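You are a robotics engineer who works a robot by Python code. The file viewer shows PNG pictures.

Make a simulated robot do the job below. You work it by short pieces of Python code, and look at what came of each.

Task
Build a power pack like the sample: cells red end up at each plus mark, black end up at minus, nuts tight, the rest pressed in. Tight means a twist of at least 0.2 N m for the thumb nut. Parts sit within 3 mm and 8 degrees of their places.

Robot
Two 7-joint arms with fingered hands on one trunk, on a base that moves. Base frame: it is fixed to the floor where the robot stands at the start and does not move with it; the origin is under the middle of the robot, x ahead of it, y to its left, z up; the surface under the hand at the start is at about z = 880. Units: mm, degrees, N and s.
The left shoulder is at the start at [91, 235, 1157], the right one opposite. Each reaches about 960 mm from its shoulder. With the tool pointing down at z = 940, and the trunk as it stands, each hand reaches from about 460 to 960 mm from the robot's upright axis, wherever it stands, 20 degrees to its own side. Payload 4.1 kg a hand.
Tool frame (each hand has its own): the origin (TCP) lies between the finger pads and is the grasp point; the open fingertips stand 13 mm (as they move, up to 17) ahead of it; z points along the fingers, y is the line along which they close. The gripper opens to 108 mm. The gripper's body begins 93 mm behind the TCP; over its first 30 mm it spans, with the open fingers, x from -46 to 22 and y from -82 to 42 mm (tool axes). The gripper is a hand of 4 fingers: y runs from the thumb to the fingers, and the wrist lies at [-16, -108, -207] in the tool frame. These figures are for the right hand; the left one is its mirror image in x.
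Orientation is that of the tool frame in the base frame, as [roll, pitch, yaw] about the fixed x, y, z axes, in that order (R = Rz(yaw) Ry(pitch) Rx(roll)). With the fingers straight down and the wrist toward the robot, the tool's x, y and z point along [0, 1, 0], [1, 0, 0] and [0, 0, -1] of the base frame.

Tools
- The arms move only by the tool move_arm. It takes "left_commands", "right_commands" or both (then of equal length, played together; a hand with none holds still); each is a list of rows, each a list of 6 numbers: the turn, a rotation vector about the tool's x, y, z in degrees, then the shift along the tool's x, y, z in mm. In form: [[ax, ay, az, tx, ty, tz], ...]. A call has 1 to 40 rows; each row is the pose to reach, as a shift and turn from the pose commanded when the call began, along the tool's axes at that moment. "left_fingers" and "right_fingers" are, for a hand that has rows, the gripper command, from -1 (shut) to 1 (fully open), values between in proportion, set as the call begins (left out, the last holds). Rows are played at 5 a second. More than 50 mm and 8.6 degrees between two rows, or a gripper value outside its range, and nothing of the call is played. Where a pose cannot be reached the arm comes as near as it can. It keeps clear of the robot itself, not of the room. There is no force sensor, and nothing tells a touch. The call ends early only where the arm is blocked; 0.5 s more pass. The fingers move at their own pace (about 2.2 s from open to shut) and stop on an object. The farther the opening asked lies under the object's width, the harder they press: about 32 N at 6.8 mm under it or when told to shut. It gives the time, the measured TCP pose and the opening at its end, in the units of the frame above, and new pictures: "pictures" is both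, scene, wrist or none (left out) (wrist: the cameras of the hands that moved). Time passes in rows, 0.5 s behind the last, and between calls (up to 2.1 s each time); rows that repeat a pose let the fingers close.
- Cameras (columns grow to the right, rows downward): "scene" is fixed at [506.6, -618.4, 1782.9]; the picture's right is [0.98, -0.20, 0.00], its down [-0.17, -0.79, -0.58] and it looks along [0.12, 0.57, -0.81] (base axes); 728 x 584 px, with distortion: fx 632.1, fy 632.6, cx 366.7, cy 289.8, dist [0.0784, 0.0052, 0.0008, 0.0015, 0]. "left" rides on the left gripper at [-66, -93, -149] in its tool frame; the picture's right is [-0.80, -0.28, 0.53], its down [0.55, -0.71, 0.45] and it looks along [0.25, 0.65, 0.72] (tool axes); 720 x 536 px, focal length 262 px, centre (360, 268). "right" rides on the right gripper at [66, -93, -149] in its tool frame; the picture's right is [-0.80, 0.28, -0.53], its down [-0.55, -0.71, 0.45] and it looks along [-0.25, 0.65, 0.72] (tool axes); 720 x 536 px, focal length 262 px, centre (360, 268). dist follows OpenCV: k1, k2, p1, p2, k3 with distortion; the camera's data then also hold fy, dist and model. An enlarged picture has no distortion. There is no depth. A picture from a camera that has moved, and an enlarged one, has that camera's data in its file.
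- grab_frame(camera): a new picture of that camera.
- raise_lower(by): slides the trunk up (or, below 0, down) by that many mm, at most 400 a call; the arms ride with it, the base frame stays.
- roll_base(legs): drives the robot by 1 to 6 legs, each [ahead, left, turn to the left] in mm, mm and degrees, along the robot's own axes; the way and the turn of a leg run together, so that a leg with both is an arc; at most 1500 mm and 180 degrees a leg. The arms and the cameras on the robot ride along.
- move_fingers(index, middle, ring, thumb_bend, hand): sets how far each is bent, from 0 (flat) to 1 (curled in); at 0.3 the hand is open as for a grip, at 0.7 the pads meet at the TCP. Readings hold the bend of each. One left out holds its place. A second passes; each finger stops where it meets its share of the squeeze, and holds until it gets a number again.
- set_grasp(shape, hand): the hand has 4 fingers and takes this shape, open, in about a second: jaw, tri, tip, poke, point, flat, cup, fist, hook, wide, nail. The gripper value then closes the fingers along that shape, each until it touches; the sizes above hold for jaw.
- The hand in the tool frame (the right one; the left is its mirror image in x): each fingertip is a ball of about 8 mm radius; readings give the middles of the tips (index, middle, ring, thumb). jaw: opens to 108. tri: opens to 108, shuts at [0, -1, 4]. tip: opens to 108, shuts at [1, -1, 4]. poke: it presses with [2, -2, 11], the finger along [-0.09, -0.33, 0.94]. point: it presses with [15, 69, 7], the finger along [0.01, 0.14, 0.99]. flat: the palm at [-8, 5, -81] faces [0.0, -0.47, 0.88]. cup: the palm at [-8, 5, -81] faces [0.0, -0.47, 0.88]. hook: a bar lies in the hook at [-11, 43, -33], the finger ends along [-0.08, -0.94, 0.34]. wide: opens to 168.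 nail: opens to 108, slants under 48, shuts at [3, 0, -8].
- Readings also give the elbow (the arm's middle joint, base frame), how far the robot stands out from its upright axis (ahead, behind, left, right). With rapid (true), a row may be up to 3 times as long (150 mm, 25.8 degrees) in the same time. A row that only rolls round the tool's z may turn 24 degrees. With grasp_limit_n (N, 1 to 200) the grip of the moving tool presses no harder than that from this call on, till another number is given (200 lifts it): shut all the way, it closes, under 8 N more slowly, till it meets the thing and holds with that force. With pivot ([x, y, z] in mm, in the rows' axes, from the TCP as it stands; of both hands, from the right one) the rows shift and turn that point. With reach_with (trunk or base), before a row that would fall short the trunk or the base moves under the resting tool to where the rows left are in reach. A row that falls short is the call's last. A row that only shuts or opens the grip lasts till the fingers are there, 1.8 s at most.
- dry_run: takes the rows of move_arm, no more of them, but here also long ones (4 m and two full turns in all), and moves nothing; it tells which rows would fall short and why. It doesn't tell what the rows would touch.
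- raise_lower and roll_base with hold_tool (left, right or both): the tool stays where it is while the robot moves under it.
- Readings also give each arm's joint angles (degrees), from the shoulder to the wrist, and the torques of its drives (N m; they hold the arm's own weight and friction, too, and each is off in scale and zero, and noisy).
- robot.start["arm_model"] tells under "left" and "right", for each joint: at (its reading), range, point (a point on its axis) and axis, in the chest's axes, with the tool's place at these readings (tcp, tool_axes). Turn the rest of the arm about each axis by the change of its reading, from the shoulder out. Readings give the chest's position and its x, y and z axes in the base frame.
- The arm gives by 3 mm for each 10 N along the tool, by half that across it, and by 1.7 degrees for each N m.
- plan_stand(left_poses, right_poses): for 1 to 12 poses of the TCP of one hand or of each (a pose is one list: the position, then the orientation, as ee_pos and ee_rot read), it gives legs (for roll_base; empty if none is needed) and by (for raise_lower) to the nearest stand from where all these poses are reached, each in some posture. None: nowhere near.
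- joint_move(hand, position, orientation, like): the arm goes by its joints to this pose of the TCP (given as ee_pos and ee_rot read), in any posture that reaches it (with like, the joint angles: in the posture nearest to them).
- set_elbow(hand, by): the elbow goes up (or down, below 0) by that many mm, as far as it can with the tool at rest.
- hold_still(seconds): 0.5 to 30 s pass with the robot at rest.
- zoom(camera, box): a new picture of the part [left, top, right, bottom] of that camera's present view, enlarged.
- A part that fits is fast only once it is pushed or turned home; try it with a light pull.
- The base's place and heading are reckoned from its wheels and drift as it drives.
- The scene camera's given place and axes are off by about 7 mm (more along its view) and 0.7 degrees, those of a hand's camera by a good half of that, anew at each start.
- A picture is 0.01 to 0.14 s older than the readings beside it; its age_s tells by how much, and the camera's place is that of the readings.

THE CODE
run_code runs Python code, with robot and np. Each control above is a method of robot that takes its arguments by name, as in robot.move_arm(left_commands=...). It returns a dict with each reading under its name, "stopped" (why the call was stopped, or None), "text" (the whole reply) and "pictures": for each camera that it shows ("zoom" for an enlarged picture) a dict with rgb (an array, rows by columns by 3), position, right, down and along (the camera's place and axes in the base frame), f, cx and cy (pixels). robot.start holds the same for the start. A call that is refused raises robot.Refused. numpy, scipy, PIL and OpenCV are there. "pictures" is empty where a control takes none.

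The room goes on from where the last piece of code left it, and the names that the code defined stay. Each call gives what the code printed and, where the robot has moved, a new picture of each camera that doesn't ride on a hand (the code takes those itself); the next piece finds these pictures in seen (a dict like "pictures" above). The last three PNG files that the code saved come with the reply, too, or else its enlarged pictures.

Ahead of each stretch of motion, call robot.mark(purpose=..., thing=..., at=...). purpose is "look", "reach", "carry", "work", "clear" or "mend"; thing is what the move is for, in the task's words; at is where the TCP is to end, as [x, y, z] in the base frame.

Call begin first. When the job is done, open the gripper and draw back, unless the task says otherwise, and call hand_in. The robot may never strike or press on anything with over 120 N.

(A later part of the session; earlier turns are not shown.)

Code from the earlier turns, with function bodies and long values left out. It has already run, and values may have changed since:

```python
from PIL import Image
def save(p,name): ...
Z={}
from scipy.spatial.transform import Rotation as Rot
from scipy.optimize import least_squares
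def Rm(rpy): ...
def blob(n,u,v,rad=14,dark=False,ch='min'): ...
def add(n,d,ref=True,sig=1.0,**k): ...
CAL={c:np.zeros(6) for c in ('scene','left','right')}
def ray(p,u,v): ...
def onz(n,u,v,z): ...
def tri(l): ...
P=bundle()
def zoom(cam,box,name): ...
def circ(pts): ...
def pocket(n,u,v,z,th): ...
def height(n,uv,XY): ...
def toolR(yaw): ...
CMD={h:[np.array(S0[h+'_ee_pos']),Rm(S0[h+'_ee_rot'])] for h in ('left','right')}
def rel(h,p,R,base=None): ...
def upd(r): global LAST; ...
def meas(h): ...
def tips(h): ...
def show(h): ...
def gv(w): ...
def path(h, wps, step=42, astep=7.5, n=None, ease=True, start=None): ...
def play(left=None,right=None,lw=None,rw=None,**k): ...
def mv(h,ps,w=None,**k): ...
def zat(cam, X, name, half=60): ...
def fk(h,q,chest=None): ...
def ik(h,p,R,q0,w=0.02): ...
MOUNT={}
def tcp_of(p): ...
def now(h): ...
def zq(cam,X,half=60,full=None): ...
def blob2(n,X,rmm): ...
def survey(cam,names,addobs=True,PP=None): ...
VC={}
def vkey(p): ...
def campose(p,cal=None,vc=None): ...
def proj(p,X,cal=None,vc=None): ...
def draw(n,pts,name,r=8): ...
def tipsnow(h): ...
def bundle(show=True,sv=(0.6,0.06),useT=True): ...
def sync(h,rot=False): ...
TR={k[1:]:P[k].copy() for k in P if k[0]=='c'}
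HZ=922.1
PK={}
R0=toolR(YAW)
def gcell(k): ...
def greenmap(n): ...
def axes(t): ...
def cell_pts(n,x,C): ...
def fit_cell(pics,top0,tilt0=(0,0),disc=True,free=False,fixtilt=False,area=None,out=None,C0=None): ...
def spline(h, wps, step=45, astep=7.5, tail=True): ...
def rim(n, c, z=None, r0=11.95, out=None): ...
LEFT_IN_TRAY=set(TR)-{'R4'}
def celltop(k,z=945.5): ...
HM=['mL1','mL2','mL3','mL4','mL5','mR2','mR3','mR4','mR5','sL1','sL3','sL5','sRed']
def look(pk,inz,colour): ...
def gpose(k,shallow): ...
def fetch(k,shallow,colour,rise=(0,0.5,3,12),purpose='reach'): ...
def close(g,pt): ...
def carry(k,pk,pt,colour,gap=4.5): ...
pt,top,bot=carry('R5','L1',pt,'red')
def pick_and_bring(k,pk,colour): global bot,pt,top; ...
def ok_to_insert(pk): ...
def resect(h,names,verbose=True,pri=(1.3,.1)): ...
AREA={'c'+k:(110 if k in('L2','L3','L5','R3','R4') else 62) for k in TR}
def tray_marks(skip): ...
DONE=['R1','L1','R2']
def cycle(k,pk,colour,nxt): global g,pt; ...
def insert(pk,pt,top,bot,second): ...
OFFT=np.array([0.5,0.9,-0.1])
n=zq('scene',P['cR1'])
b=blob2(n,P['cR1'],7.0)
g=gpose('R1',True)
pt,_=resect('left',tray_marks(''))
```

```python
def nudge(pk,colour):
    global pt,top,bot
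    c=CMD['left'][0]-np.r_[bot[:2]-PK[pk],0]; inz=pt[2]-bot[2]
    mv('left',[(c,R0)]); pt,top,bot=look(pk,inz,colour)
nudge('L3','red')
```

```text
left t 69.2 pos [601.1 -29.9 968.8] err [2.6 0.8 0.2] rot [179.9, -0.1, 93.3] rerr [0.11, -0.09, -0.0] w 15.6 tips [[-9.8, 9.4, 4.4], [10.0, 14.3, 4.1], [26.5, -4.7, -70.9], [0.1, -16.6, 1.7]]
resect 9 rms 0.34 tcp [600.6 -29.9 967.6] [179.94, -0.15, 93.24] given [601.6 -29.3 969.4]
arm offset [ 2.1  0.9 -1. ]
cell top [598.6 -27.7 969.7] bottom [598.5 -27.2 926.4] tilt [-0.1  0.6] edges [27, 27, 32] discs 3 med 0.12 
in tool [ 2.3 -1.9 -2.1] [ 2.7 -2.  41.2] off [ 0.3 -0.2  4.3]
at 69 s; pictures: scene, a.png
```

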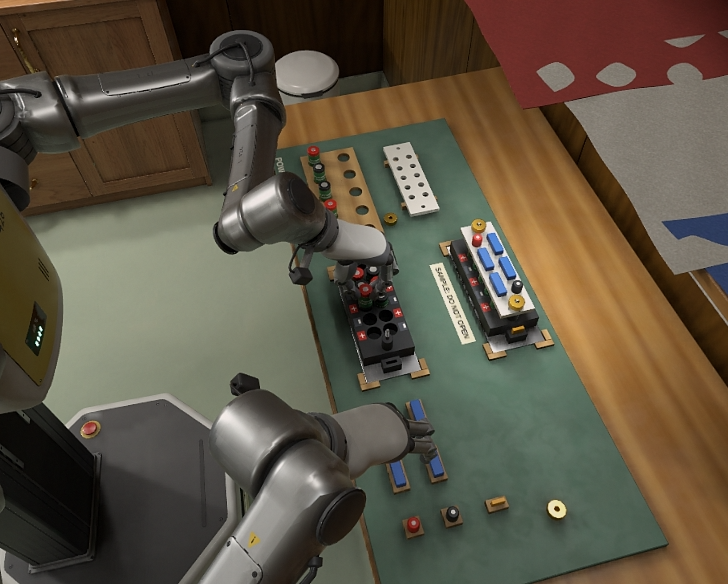

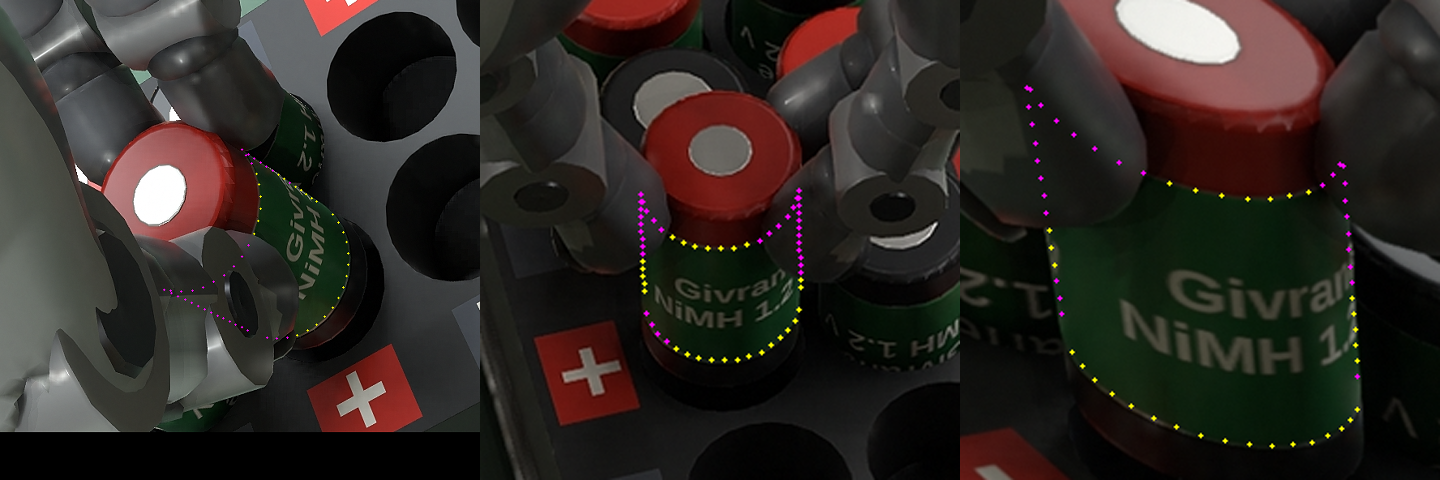

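```python
def insert(pk,pt,top,bot,second):
    off=(bot+(top-bot)*0.1)[:2]-PK[pk]; e=pt-CMD['left'][0]
    c=CMD['left'][0]-np.r_[off,0]+np.r_[0.3*(e[0]-0.7),(0.8 if e[1]<0 else 0.3)*e[1],0]
    gap=bot[2]-HZ; D=(pt[2]-955.4) if second else (top[2]-946.0)
    ds=[0.3,gap*.4,gap*.8,gap+2.5]; 
    while ds[-1]<D-6: ds.append(ds[-1]+5)
    ds.append(D)
    mv('left',[(c-[0,0,d],R0) for d in ds])
    p2,Rt=resect('left',HM); print('moved',p2-pt,'wanted',np.r_[-off,-D])
    ims=[Z[zq(cam,np.r_[PK[pk],938],40)]['rgb'][:530] for cam in ('left','scene')]; Image.fromarray(np.hstack(ims)).save('b.png')
    X=p2+(top-pt); b=blob2(zq('scene',X),X,7.0); print('top against plan',None if b is None else b[1]-X)
    assert b is not None and np.linalg.norm(b[1]-X)<2.2 and abs(p2[2]-pt[2]+D)<2.5
insert('L3',pt,top,bot,True); DONE.append('L3')
g,pt=fetch('L4',False,'red',rise=(0.7,1.5,2.5,9)); print([(q,round(celltop(q)[0][2],1)) for q in DONE])
```

```text
left t 70.7 pos [600.4 -29.1 960.5] err [1.7 1.1 4.1] rot [179.6, -0.1, 93.4] rerr [0.12, -0.39, 0.1] w 15.9 tips [[-8.8, 8.9, 4.3], [10.0, 14.3, 4.1], [26.5, -4.7, -70.9], [0.1, -16.6, 1.7]]
resect 9 rms 0.3 tcp [600.7 -30.1 958.6] [179.74, -0.05, 93.28] given [600.6 -29.4 959.6]
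moved [ 0.1 -0.3 -9. ] wanted [ -0.3   0.3 -12.2]
top against plan None
Traceback (most recent call last):
  File "code39", line 14, in <module>
    insert('L3',pt,top,bot,True); DONE.append('L3')
    ~~~~~~^^^^^^^^^^^^^^^^^^^^^^
  File "code39", line 13, in insert
    assert b is not None and np.linalg.norm(b[1]-X)<2.2 and abs(p2[2]-pt[2]+D)<2.5
           ^^^^^^^^^^^^^^^^^^^^^^^^^^^^^^^^^^^^^^^^^^^^^^^^^^^^^^^^^^^^^^^^^^^^^^^
AssertionError
at 71 s; pictures: scene, b.png
```

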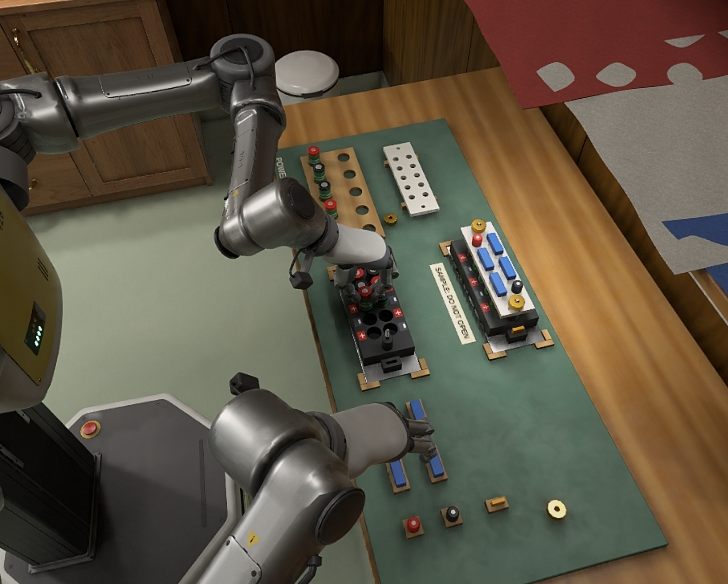

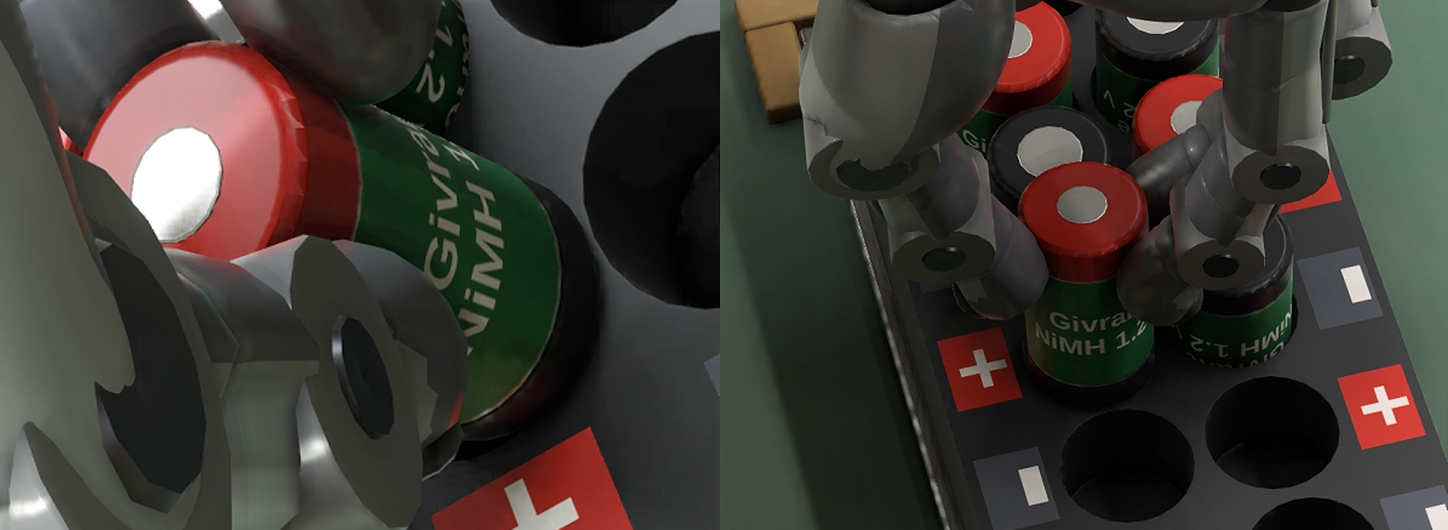

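```python
pt,top,bot=look('L3',36.5,'red')
for k in ('L4','R4','L5'):
    print(k,PK[k],[np.round(rim(zq(c,np.r_[PK[k],HZ]),PK[k])[0],2).tolist() for c in ('scene','left','right')])
```

```text
resect 9 rms 0.3 tcp [600.7 -30.1 958.6] [179.74, -0.05, 93.27] given [600.6 -29.4 959.6]
arm offset [2.1 0.1 2.2]
cell top [598.2 -26.2 963.2] bottom [598.9 -30.2 920.1] tilt [ 0.9 -5.3] edges [28, 21, 34] discs 1 med 0.12 
in tool [ 4.1 -2.3 -4.6] [ 0.  -2.1 38.5] off [ 0.6 -3.2 -2. ]
L4 [599.9 -54. ] [[600.11, -54.19, 12.09], [599.97, -53.99, 12.11], [600.0, -54.24, 12.03]]
R4 [626.8 -52.3] [[627.09, -52.63, 12.11], [626.88, -52.31, 12.11], [626.94, -52.59, 12.03]]
L5 [601.5 -81. ] [[601.81, -81.32, 12.11], [601.59, -80.95, 12.11], [601.61, -81.28, 12.05]]
at 71 s; pictures: a.png
```

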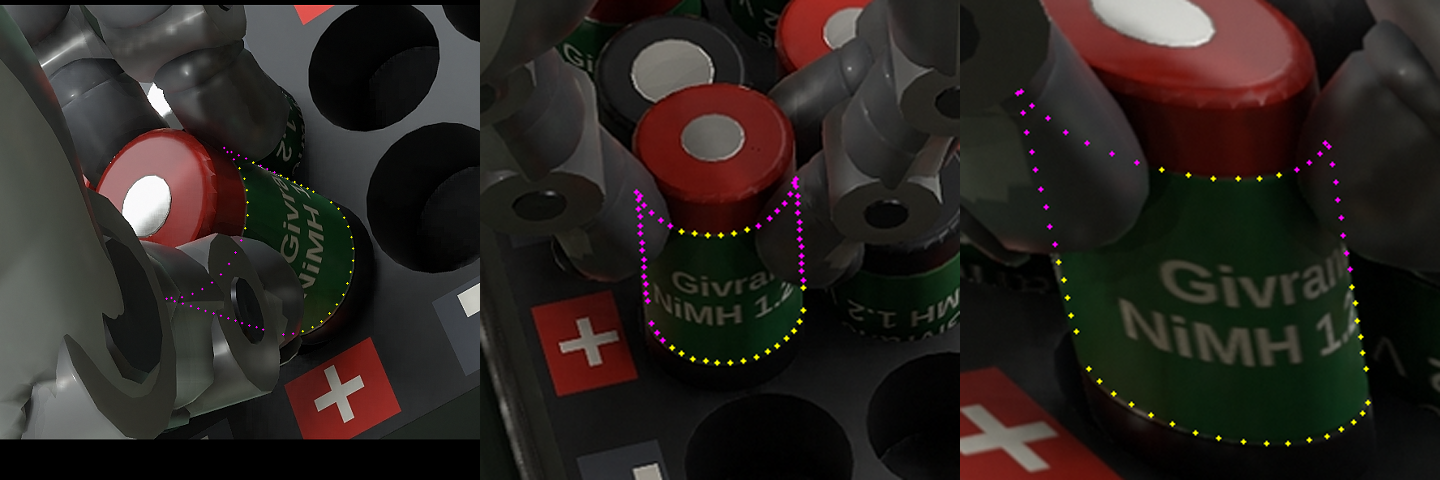

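```python
robot.mark(purpose='mend',thing='cell, red end up',at=[600,-30,956])
c=CMD['left'][0].copy()
Rtilt=Rot.from_rotvec(np.radians([4.5,0,0])).as_matrix(); v=bot-pt
sh=np.r_[PK['L3']+[0.1,-0.1],0]-(pt+Rtilt@v); sh[2]=0; print(sh)
R1=Rtilt@R0; Rh=Rot.from_rotvec(np.radians([2,0,0])).as_matrix()@R0
mv('left',[(c+[0,0,5],R0),(c+sh*.4+[0,0,8],Rh),(c+sh+[0,0,8.5],R1),(c+sh+[0,0,8],R1)])
def look(pk,inz,colour,prev=None):
    pt,Rt=resect('left',HM); print('arm offset',pt-CMD['left'][0]); resect('right',HM+['sBlk'],verbose=False)
    a=[zq(c,pt-[0,0,18]) for c in ('left','scene','right')]; a=[x for x in a if x]; ar=111 if colour=='black' else 63
    top,bot,_=fit_cell(a,pt+Rt@np.array([1,-1,inz-43.3] if prev is None else prev),area=ar,out='a.png')
    top,bot,_=fit_cell(a,top,(bot-top)[:2]/43.3,area=ar,out='a.png')
    print('in tool',Rt.T@(top-pt),Rt.T@(bot-pt),'off',bot-np.r_[PK[pk],HZ])
    return pt,top,bot
pt,top,bot=look('L3',38.5,'red',prev=[4.1,-2.3,-4.6])
```

```text
[-0.5  0.1  0. ]
left t 72.0 pos [600.1 -28.1 963.8] err [ 1.9  2.  -0.6] rot [179.8, -4.4, 93.4] rerr [-0.1, 0.05, 0.09] w 16.0 tips [[-8.3, 10.3, 3.5], [10.0, 14.3, 4.1], [26.5, -4.7, -70.9], [0.1, -16.6, 1.7]]
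resect 9 rms 0.28 tcp [600.1 -29.2 962.8] [179.86, -4.46, 93.29] given [601.  -29.4 964. ]
arm offset [ 1.9  0.9 -1.6]
cell top [597.8 -25.5 966.9] bottom [598.1 -26.4 923.6] tilt [ 0.4 -1.2] edges [30, 21, 33] discs 2 med 0.11 
cell top [597.8 -25.5 966.9] bottom [598.1 -26.4 923.6] tilt [ 0.4 -1.2] edges [30, 21, 33] discs 2 med 0.11 
in tool [ 4.2 -2.1 -3.7] [-0.1 -1.9 39.3] off [-0.2  0.6  1.5]
at 72 s; pictures: scene, a.png
```

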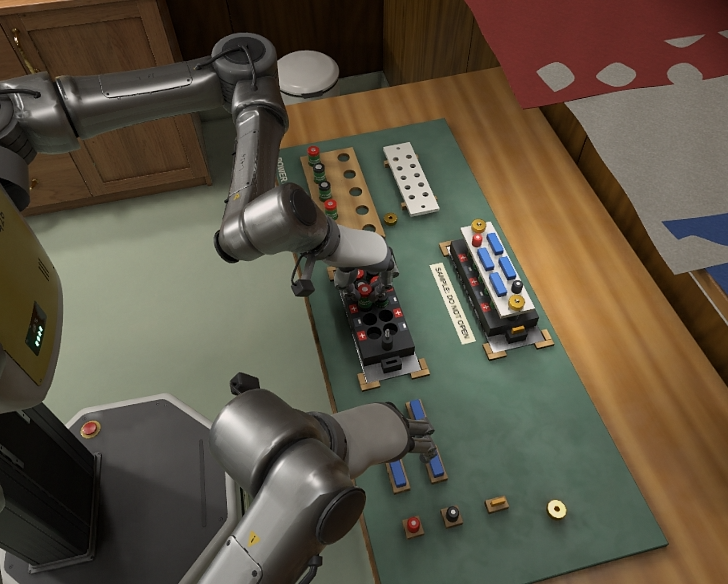

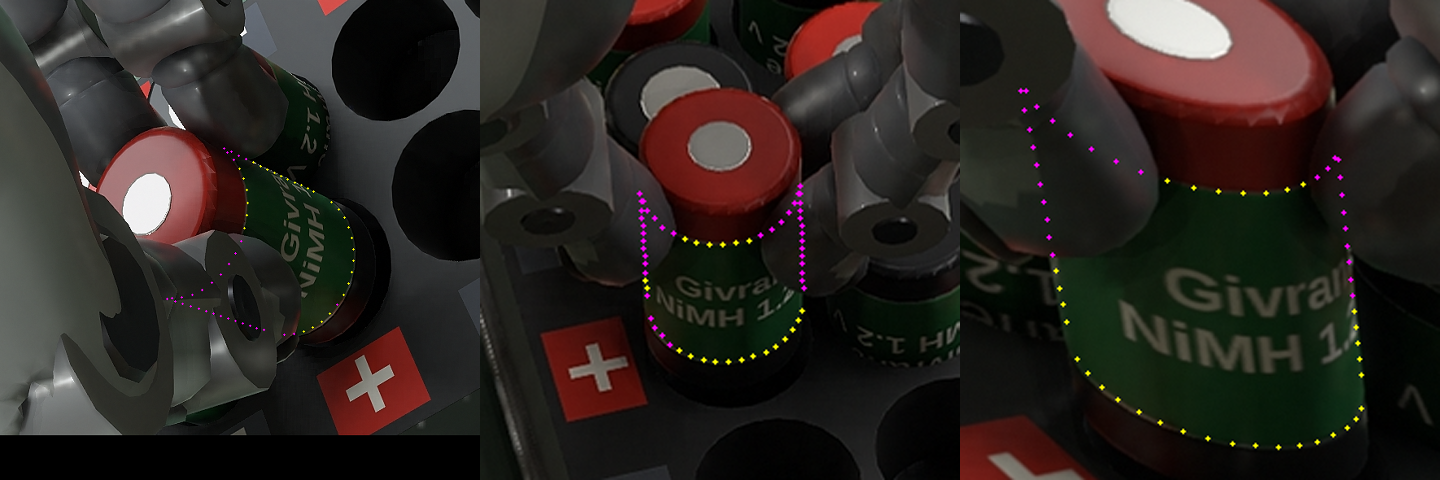

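```python
robot.mark(purpose='carry',thing='cell, red end up',at=[600,-29.5,955])
c=CMD['left'][0]+[0.2,-0.3,0]
mv('left',[(c-[0,0,d],R1) for d in (1,2.5,5,7.8)])
p2,Rt=resect('left',HM); print('moved',p2-pt)
ims=[Z[zq(cam,np.r_[PK['L3'],938],40)]['rgb'][:530] for cam in ('left','scene')]; Image.fromarray(np.hstack(ims)).save('b.png')
X=p2+(top-pt); b=blob2(zq('scene',X),X,7.0); print('top against plan',None if b is None else b[1]-X)
```

```text
left t 73.3 pos [598.3 -30.4 957.1] err [-0.1  0.   0.5] rot [179.8, -4.4, 93.4] rerr [-0.1, 0.05, 0.09] w 15.5 tips [[-8.3, 10.3, 3.5], [9.1, 15.0, 4.6], [26.5, -4.7, -70.9], [0.1, -16.6, 1.7]]
resect 9 rms 0.3 tcp [599.7 -30.  955.7] [179.81, -4.43, 93.31] given [600.2 -29.1 957. ]
moved [-0.4 -0.7 -7.2]
top against plan [0.4 0.4 0. ]
at 73 s; pictures: scene, b.png
```

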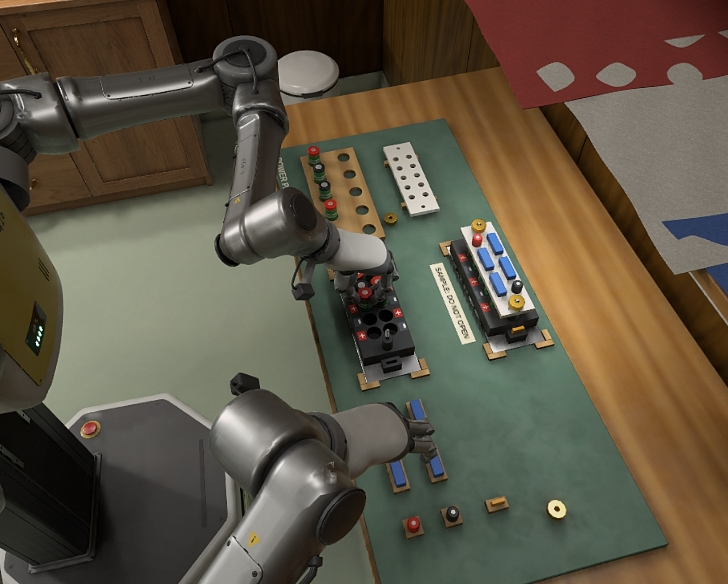

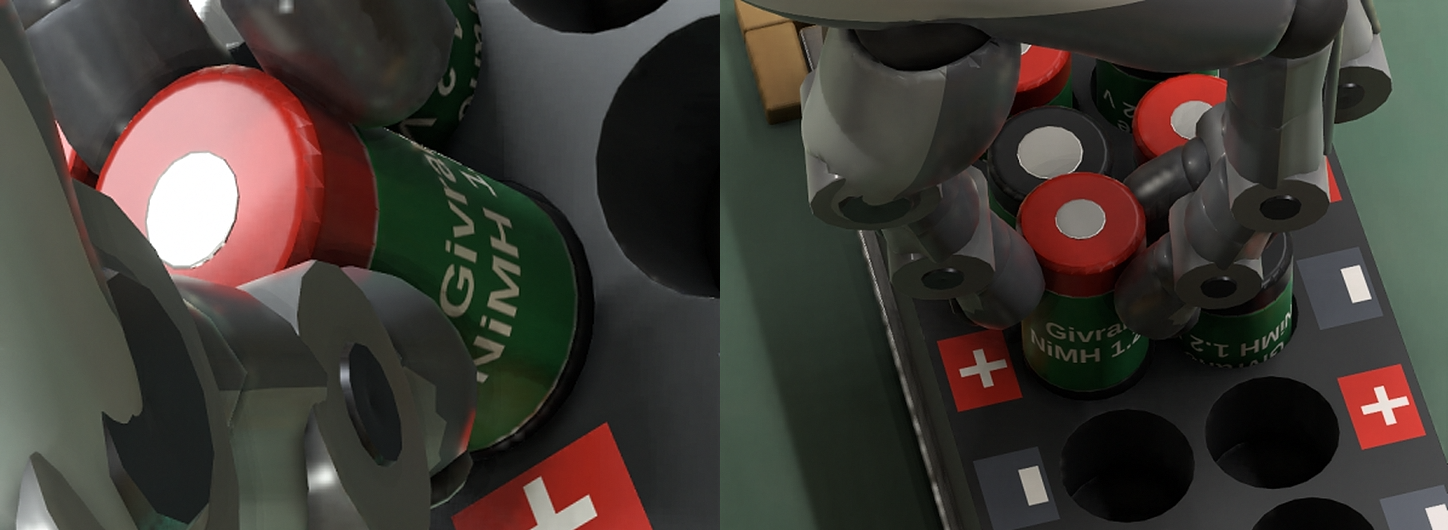

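```python
def fetch(k,shallow,colour,rise=(0,0.5,3,12),purpose='reach'):
    g=gpose(k,shallow); c=CMD['left'][0].copy(); Rc=CMD['left'][1]; robot.mark(purpose=purpose,thing='cell, %s end up'%colour,at=g.tolist())
    pre=[(c+[0,0,d],Rc) for d in rise]; sv=CMD['left']; CMD['left']=list(pre[-1]); t=g-OFFT
    ps=spline('left',[([c[0],c[1],1000],R0),([t[0],t[1],995],R0),(t+[0,0,12],R0)],tail=False); CMD['left']=sv
    mv('left',pre+ps+[(t+[0,0,3],R0),(t,R0)],w=35)
    pt,Rt=resect('left',tray_marks(k)); 
    b=blob2(zq('scene',P['c'+k]),P['c'+k],7.0); print('cell seen',None if b is None else (b[1]-P['c'+k],round(b[2])),'grasp error',pt-g)
    return g,pt
DONE.append('L3')
g,pt=fetch('L4',False,'red',rise=(0.7,1.5,2.5,9)); print([(q,round(celltop(q)[0][2],1)) for q in DONE])
```

```text
left t 77.4 pos [576.6 202.3 930.1] err [-0.3  1.  -0.7] rot [-180.0, -0.3, 93.4] rerr [0.3, 0.02, 0.1] w 36.2 tips [[-9.2, 25.1, 4.1], [9.2, 25.3, 3.2], [27.2, -7.7, -60.6], [2.3, -25.7, 2.7]]
resect 7 rms 0.27 tcp [576.8 202.2 930.5] [-179.98, -0.26, 93.35] given [578.2 201.9 930. ]
cell seen (array([-0.,  0.,  0.]), 65) grasp error [-0.6 -0.  -0.2]
[('R1', np.float64(945.4)), ('L1', np.float64(945.4)), ('R2', np.float64(945.8)), ('L2', np.float64(945.6)), ('R3', np.float64(944.8)), ('L3', np.float64(945.3))]
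at 77 s; pictures: scene, 763_zoom.png, 765_zoom.png, 767_zoom.png
```

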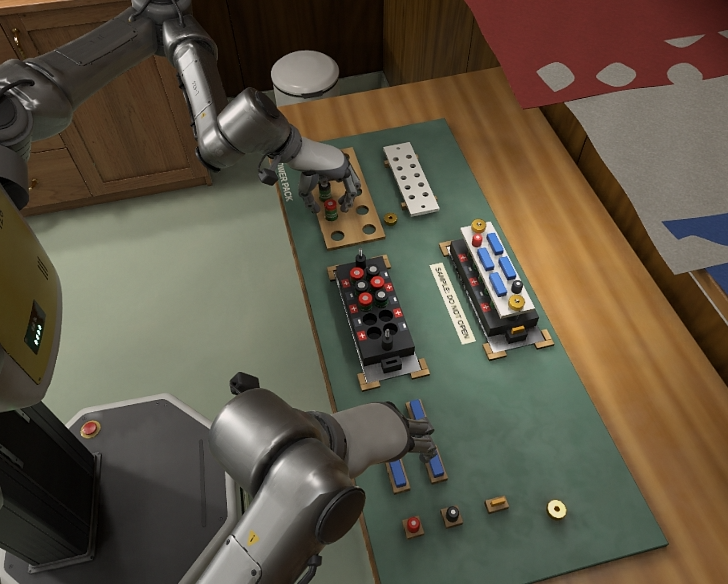

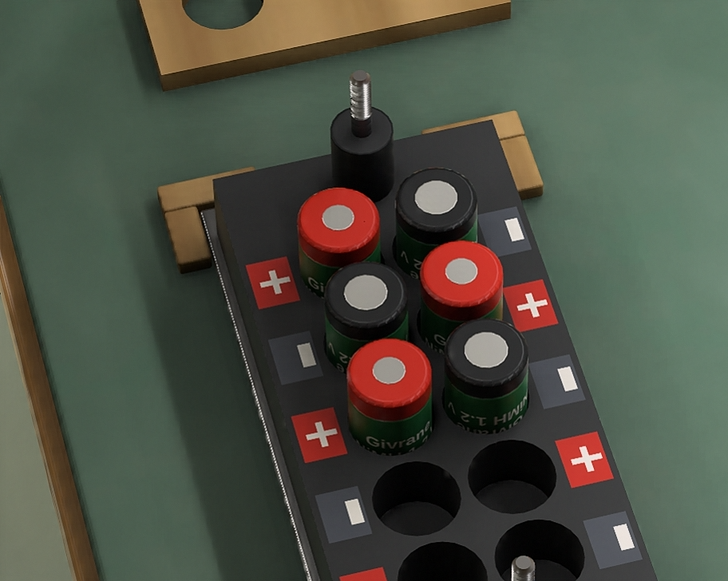

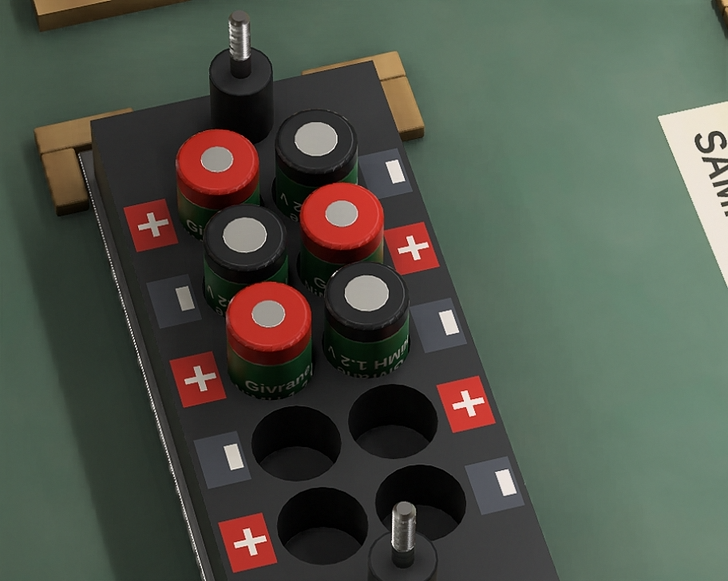

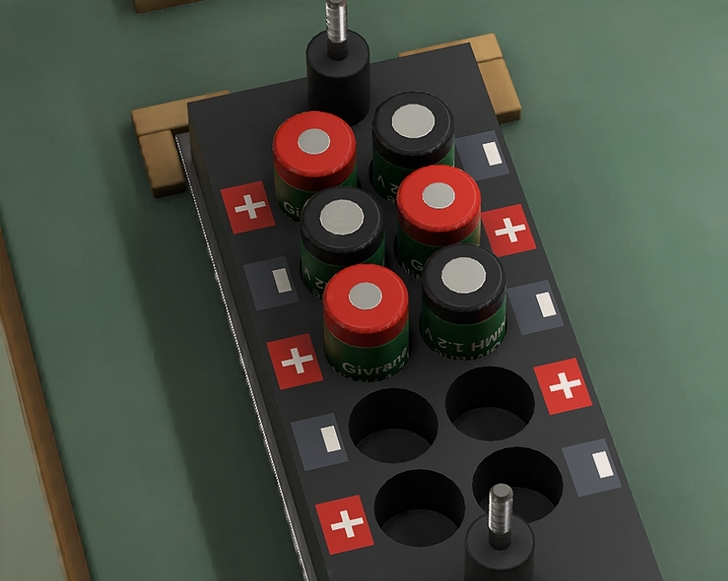

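```python
OFFH=np.array([1.0,-0.7,-1.8])
for k in ('L4','R4','L5','R5'): PK[k]=PK[k]+[0.1,-0.1]
def cycle(k,pk,colour,nxt):
    global g,pt
    pick_and_bring(k,pk,colour)
    if np.linalg.norm(bot[:2]-PK[pk])>1.8 and np.linalg.norm(bot[:2]-PK[pk])<5: nudge(pk,colour)
    assert ok_to_insert(pk); second=pk[0]=='L'; insert(pk,pt,top,bot,second); DONE.append(pk)
    if nxt:
        g,pt=fetch(nxt[0],nxt[1],nxt[2],rise=(0.7,1.5,2.5,9) if second else (0,0.5,3,12))
        print([(q,round(float(celltop(q)[0][2]),1)) for q in DONE])
cycle('L4','R4','red',('L3',True,'black'))
```

```text
left t 79.5 pos [576.6 202.1 930.2] err [-0.8  0.7 -0.7] rot [-180.0, -0.4, 93.4] rerr [0.4, 0.02, 0.1] w 15.2 tips [[-8.9, 13.2, 4.2], [9.1, 15.8, 4.7], [26.7, -5.7, -69.8], [0.6, -16.6, 2.9]]
grip [-0.6 -0.7 -0.1]
left t 82.6 pos [628.6 -50.3 967.1] err [1.8 2.2 0.5] rot [-180.0, -0.4, 93.4] rerr [0.4, 0.02, 0.1] w 14.9 tips [[-9.4, 11.8, 3.6], [10.1, 16.4, 3.8], [26.5, -3.6, -70.9], [0.6, -16.6, 2.9]]
resect 7 rms 0.27 tcp [629.  -52.  965.3] [-179.97, -0.34, 93.35] given [629.6 -51.5 965.8]
arm offset [ 2.3  0.5 -1.3]
cell top [627.4 -50.8 970.7] bottom [628.3 -50.4 927.4] tilt [1.3 0.5] edges [21, 26, 31] discs 2 med 0.15 
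cell top [627.3 -50.9 970.8] bottom [628.5 -50.6 927.6] tilt [1.6 0.4] edges [22, 26, 30] discs 2 med 0.14 
in tool [ 1.2 -1.7 -5.6] [ 1.1 -0.5 37.7] off [1.5 1.8 5.5]
left t 83.3 pos [626.3 -51.8 966.4] err [ 1.1  2.5 -0.2] rot [-180.0, -0.4, 93.4] rerr [0.4, 0.02, 0.1] w 14.9 tips [[-9.4, 11.8, 3.6], [10.1, 16.4, 3.8], [26.5, -3.6, -70.9], [0.6, -16.6, 2.9]]
resect 7 rms 0.23 tcp [626.7 -52.2 965.2] [-179.99, -0.28, 93.37] given [627.  -53.2 966.1]
arm offset [ 1.5  2.1 -1.4]
cell top [625.1 -51.  970.4] bottom [626.1 -50.7 927.2] tilt [1.3 0.3] edges [24, 26, 28] discs 2 med 0.12 
cell top [625.1 -51.  970.4] bottom [626.1 -50.7 927.1] tilt [1.3 0.3] edges [24, 26, 28] discs 2 med 0.12 
in tool [ 1.3 -1.5 -5.2] [ 1.3 -0.5 38.1] off [-0.9  1.7  5. ]
left t 85.4 pos [627.8 -55.1 947.1] err [1.4 0.2 4.9] rot [179.9, -0.3, 93.4] rerr [0.31, -0.08, 0.1] w 15.6 tips [[-7.8, 6.2, 1.7], [10.2, 16.4, 4.4], [26.5, -3.6, -70.9], [-0.2, -13.4, 2.9]]
resect 7 rms 0.24 tcp [628.3 -55.8 944.4] [179.89, -0.21, 93.34] given [628.4 -55.2 945.4]
moved [  1.7  -3.6 -20.8] wanted [  1.   -1.7 -24.4]
top against plan None
Traceback (most recent call last):
  File "code44", line 12, in <module>
    cycle('L4','R4','red',('L3',True,'black'))
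    ~~~~~^^^^^^^^^^^^^^^^^^^^^^^^^^^^^^^^^^^^^
  File "code44", line 8, in cycle
    assert ok_to_insert(pk); second=pk[0]=='L'; insert(pk,pt,top,bot,second); DONE.append(pk)
                                                ~~~~~~^^^^^^^^^^^^^^^^^^^^^^
  File "code39", line 13, in insert
    assert b is not None and np.linalg.norm(b[1]-X)<2.2 and abs(p2[2]-pt[2]+D)<2.5
           ^^^^^^^^^^^^^^^^^^^^^^^^^^^^^^^^^^^^^^^^^^^^^^^^^^^^^^^^^^^^^^^^^^^^^^^
AssertionError
at 85 s; pictures: scene, a.png, b.png
```

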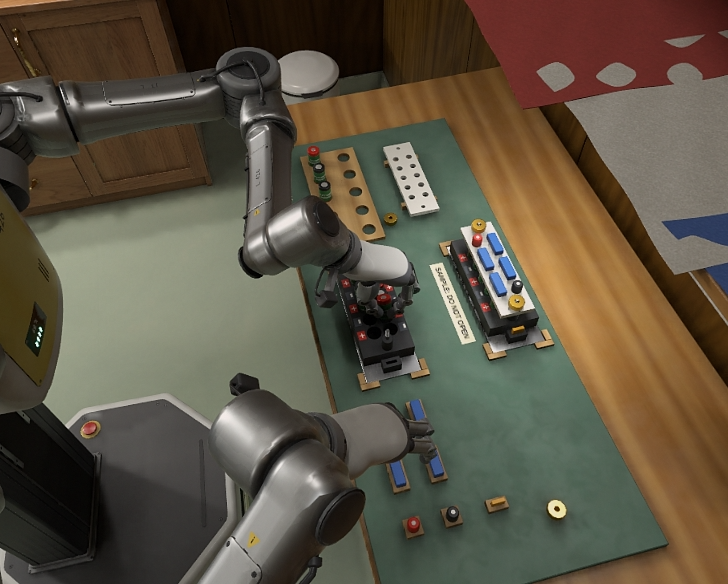

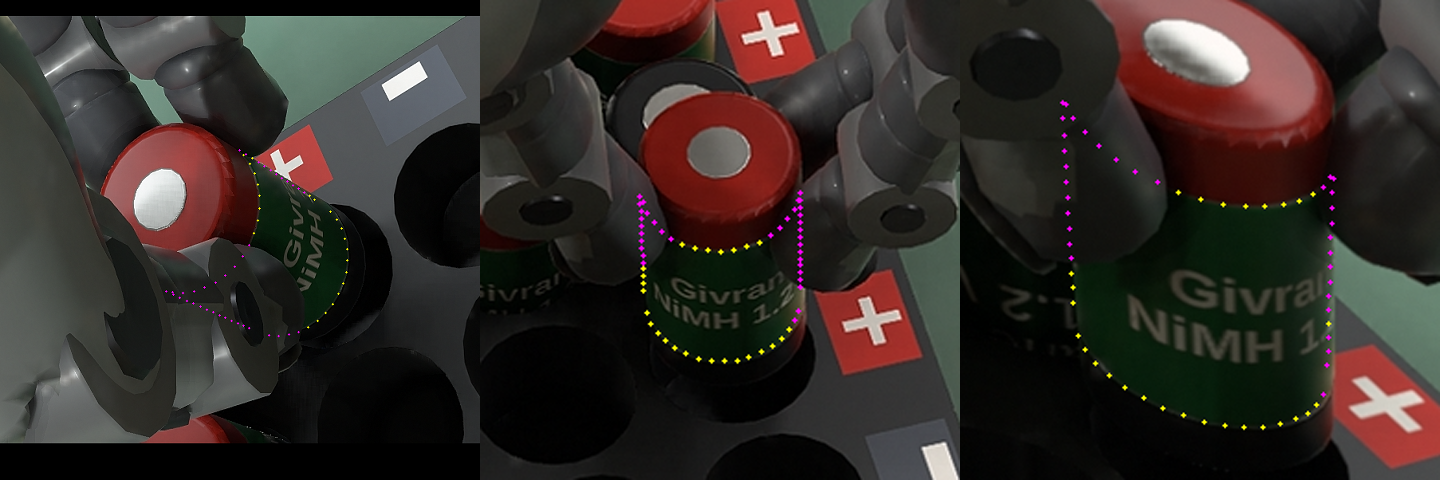

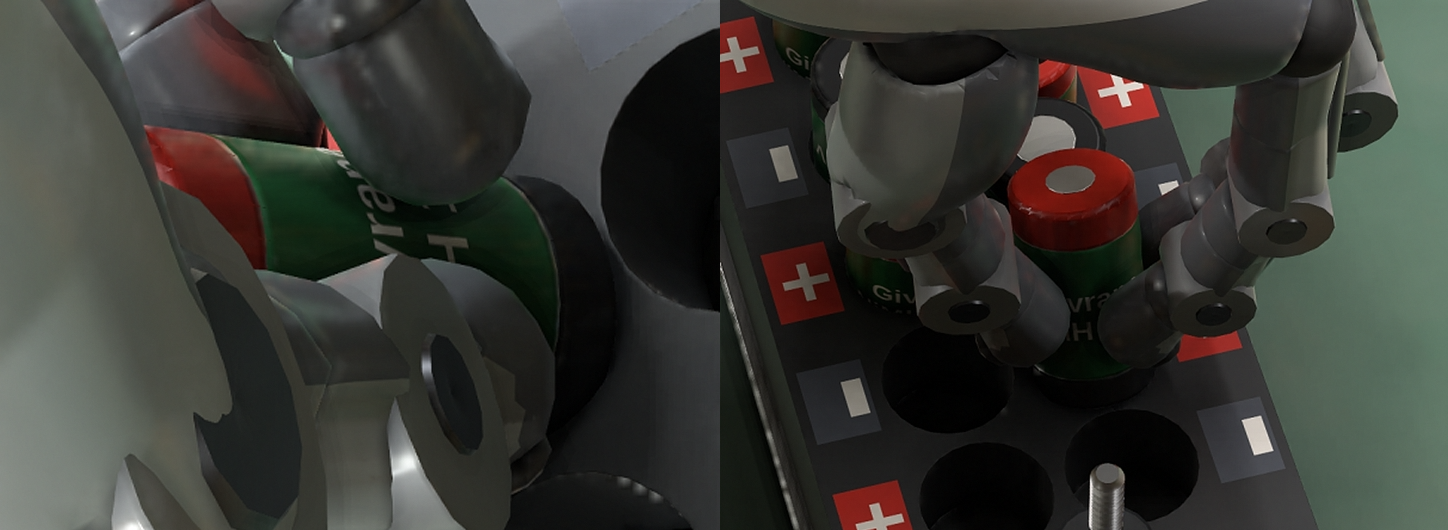

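```python
pt,Rt=resect('left',HM); resect('right',HM+['sBlk'],verbose=False)
a=[zq(c,np.r_[PK['R4'],945]) for c in ('left','scene','right')]
save(Z[a[1]],'b.png'); save(Z[a[2]],'c.png')
for t0,tl in (([626,-44,961],(0,-.28)),([626,-46,961],(0,-.2))):
    top,bot,_=fit_cell(a,np.array(t0,float),tl,area=None,out='a.png'); top,bot,_=fit_cell(a,top,(bot-top)[:2]/(top-bot)[2],out='a.png')
print(Rt.T@(top-pt),Rt.T@(bot-pt),bot-np.r_[PK['R4'],HZ])
```

```text
resect 7 rms 0.23 tcp [628.3 -55.8 944.4] [179.89, -0.21, 93.34] given [628.4 -55.2 945.4]
cell top [625.5 -41.1 957.9] bottom [626.7 -56.6 917.5] tilt [  1.6 -22. ] edges [19, 25, 21] discs 2 med 0.12 
cell top [625.5 -41.1 957.9] bottom [626.7 -56.6 917.5] tilt [  1.7 -22. ] edges [19, 25, 21] discs 2 med 0.12 
cell top [625.5 -41.1 957.9] bottom [626.7 -56.6 917.5] tilt [  1.7 -22. ] edges [18, 25, 21] discs 2 med 0.12 
cell top [625.5 -41.1 957.9] bottom [626.7 -56.6 917.5] tilt [  1.7 -22.1] edges [19, 25, 21] discs 2 med 0.12 
[ 15.   -1.9 -13.5] [-0.8 -1.7 26.9] [-0.2 -4.2 -4.6]
at 85 s; pictures: b.png, c.png, a.png
```

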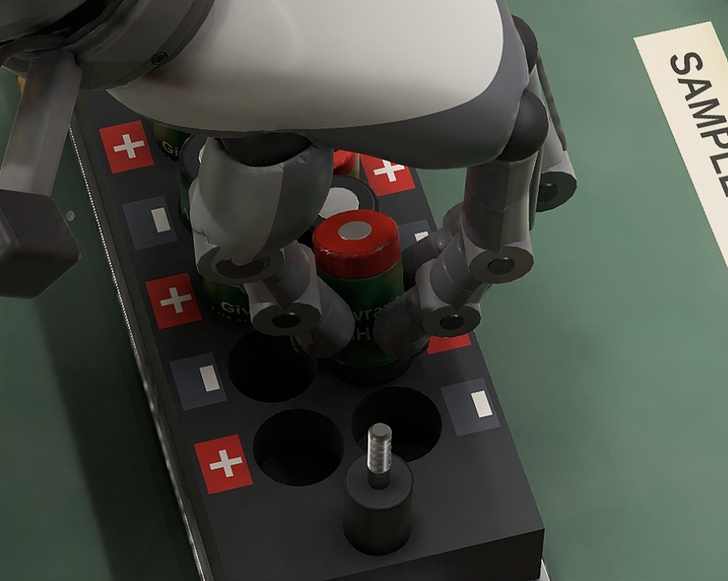

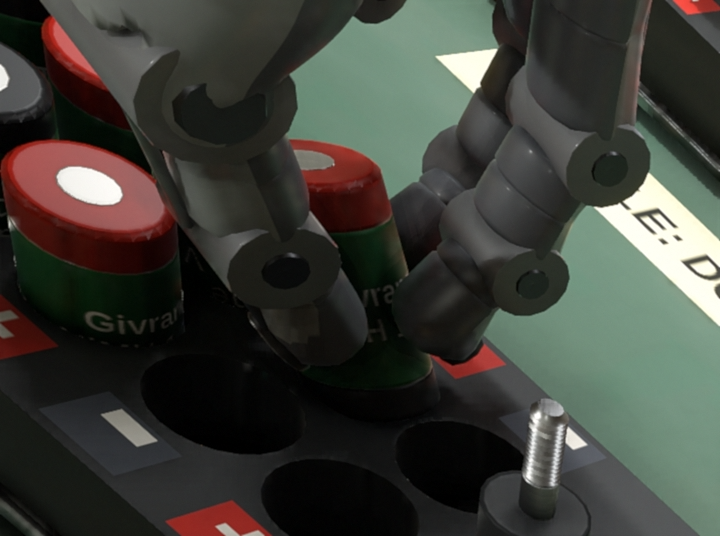

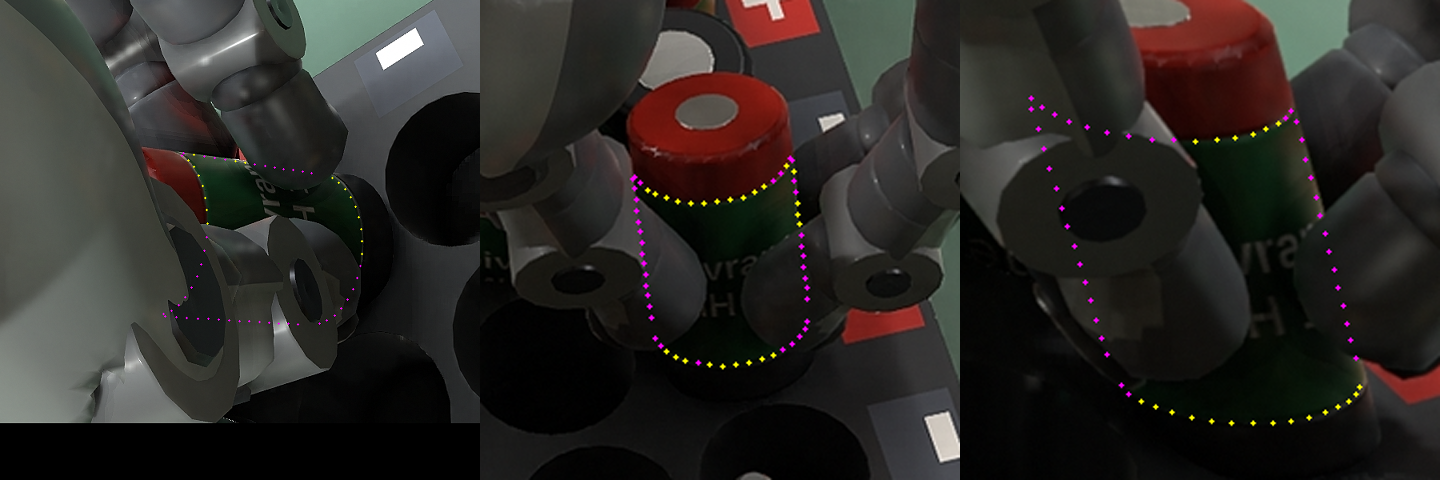

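```python
def Rx(a): return Rot.from_rotvec(np.radians([a,0,0])).as_matrix()
ax=(bot-top)/np.linalg.norm(bot-top); Q=top+7.8*ax; Ra=Rx(-8)@R0
g=Q-Ra@np.array([0.7,-0.5,3.6]); print(g)
robot.mark(purpose='mend',thing='cell, red end up',at=g.tolist())
c=CMD['left'][0].copy(); t=g-[1.3,0,-1.3]
mv('left',[(c+[0,0,3],R0),(c+[0,0.5,4],R0),(c+[0,1.5,4.5],R0),((c+t)/2+[0,0,2],Rx(-4)@R0),(t,Ra),(t,Ra)],w=34)
pt,Rt=resect('left',HM); resect('right',HM+['sBlk'],verbose=False)
a=[zq(c,np.r_[PK['R4'],945]) for c in ('left','scene','right')]
save(Z[a[1]],'b.png')
for i in range(2): top,bot,_=fit_cell(a,top,(bot-top)[:2]/(top-bot)[2],out='a.png')
print(Rt.T@(top-pt),Rt.T@(bot-pt),bot-np.r_[PK['R4'],HZ])
```

```text
[626.3 -44.  954.3]
left t 87.1 pos [628.1 -45.9 955.9] err [ 3.1 -1.9  0.3] rot [-179.7, 7.9, 93.4] rerr [0.1, -0.16, 0.09] w 33.7 tips [[-9.9, 24.4, 4.3], [10.1, 23.9, 4.2], [27.0, -7.5, -60.0], [1.8, -25.6, 3.2]]
resect 7 rms 0.27 tcp [628. -46. 955.] [-179.79, 8.06, 93.3] given [628.5 -45.8 957.5]
cell top [625.7 -41.1 957.8] bottom [626.9 -56.8 917.5] tilt [  1.6 -22.3] edges [51, 58, 51] discs 3 med 0.14 
cell top [625.7 -41.  957.8] bottom [626.8 -56.7 917.4] tilt [  1.6 -22.3] edges [51, 58, 52] discs 3 med 0.15 
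[ 4.6 -2.  -3.5] [-5.3 -1.7 38.7] [-0.1 -4.3 -4.7]
at 87 s; pictures: scene, b.png, a.png
```

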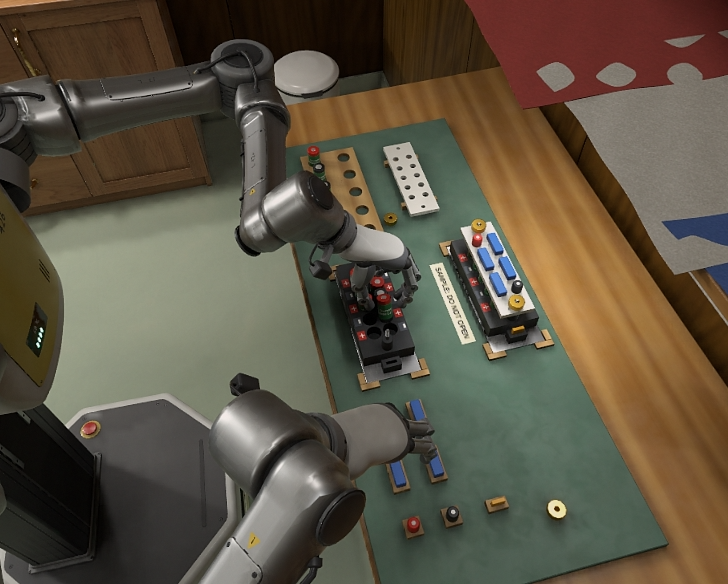

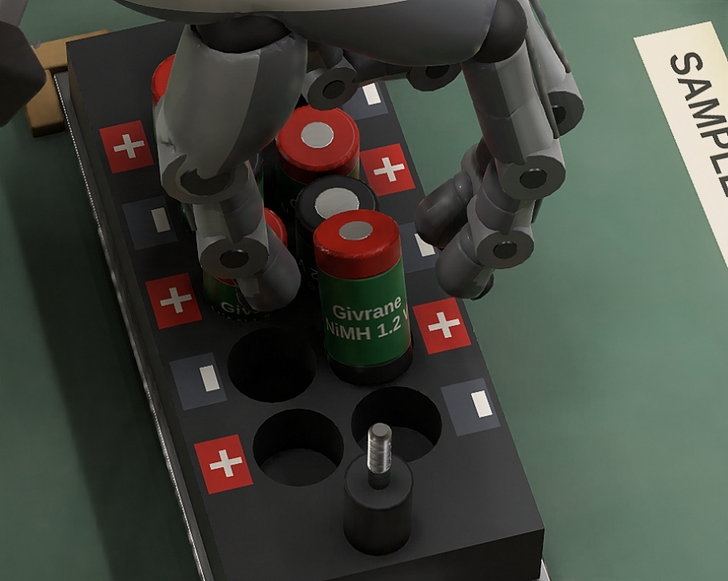

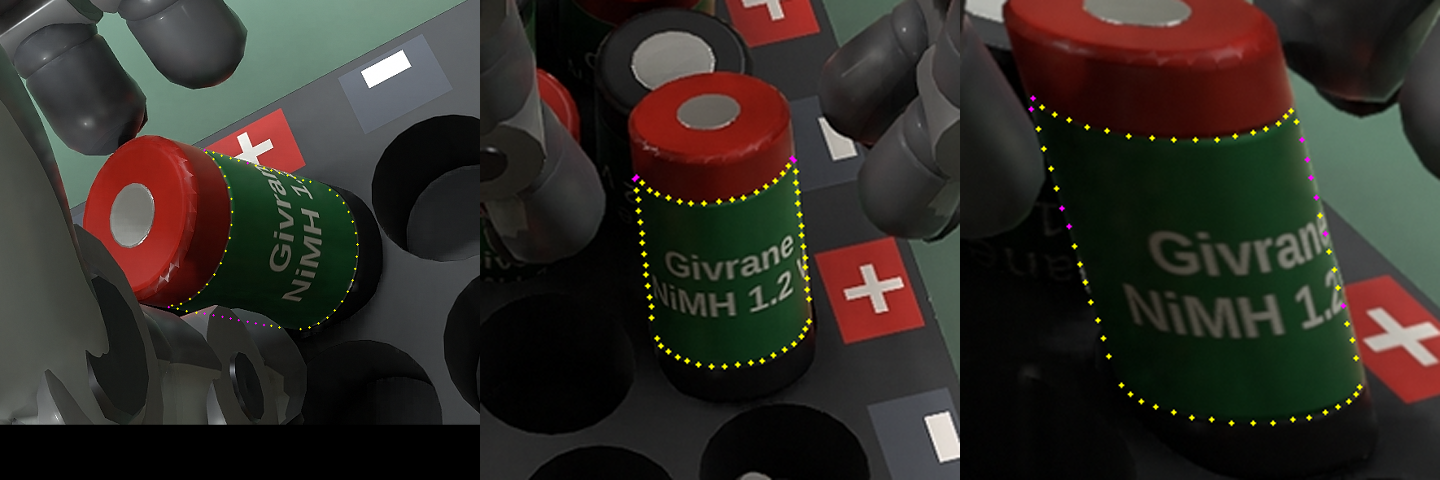

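```python
c=CMD['left'][0]+(g-pt)+[0,0.3,0]
mv('left',[(c,Ra)]*5,w=0,grasp_limit_n=14)
pt,Rt=resect('left',HM); resect('right',HM+['sBlk'],verbose=False)
a=[zq(c,np.r_[PK['R4'],945]) for c in ('left','scene','right')]
for i in range(2): top,bot,_=fit_cell(a,top,(bot-top)[:2]/(top-bot)[2],out='a.png')
print(Rt.T@(top-pt),Rt.T@(bot-pt),bot-np.r_[PK['R4'],HZ])
```

```text
left t 88.5 pos [626.  -41.3 954.5] err [ 2.8  0.5 -0.4] rot [-179.6, 7.9, 93.4] rerr [0.09, -0.06, 0.08] w 13.8 tips [[-9.8, 15.3, 5.0], [10.2, 14.4, 4.7], [27.0, -6.8, -61.4], [-0.2, -15.8, 2.2]]
resect 8 rms 0.62 tcp [626.2 -42.8 953.4] [-179.75, 7.94, 93.37] given [625.3 -41.4 955.9]
cell top [625.2 -41.2 958.1] bottom [626.6 -56.8 917.7] tilt [  2.  -22.2] edges [42, 41, 43] discs 3 med 0.13 
cell top [625.2 -41.2 958.1] bottom [626.6 -56.8 917.7] tilt [  2.1 -22.2] edges [42, 41, 43] discs 3 med 0.13 
[ 1.  -0.9 -4.9] [-8.9 -0.2 37.3] [-0.3 -4.4 -4.4]
at 88 s; pictures: scene, a.png
```

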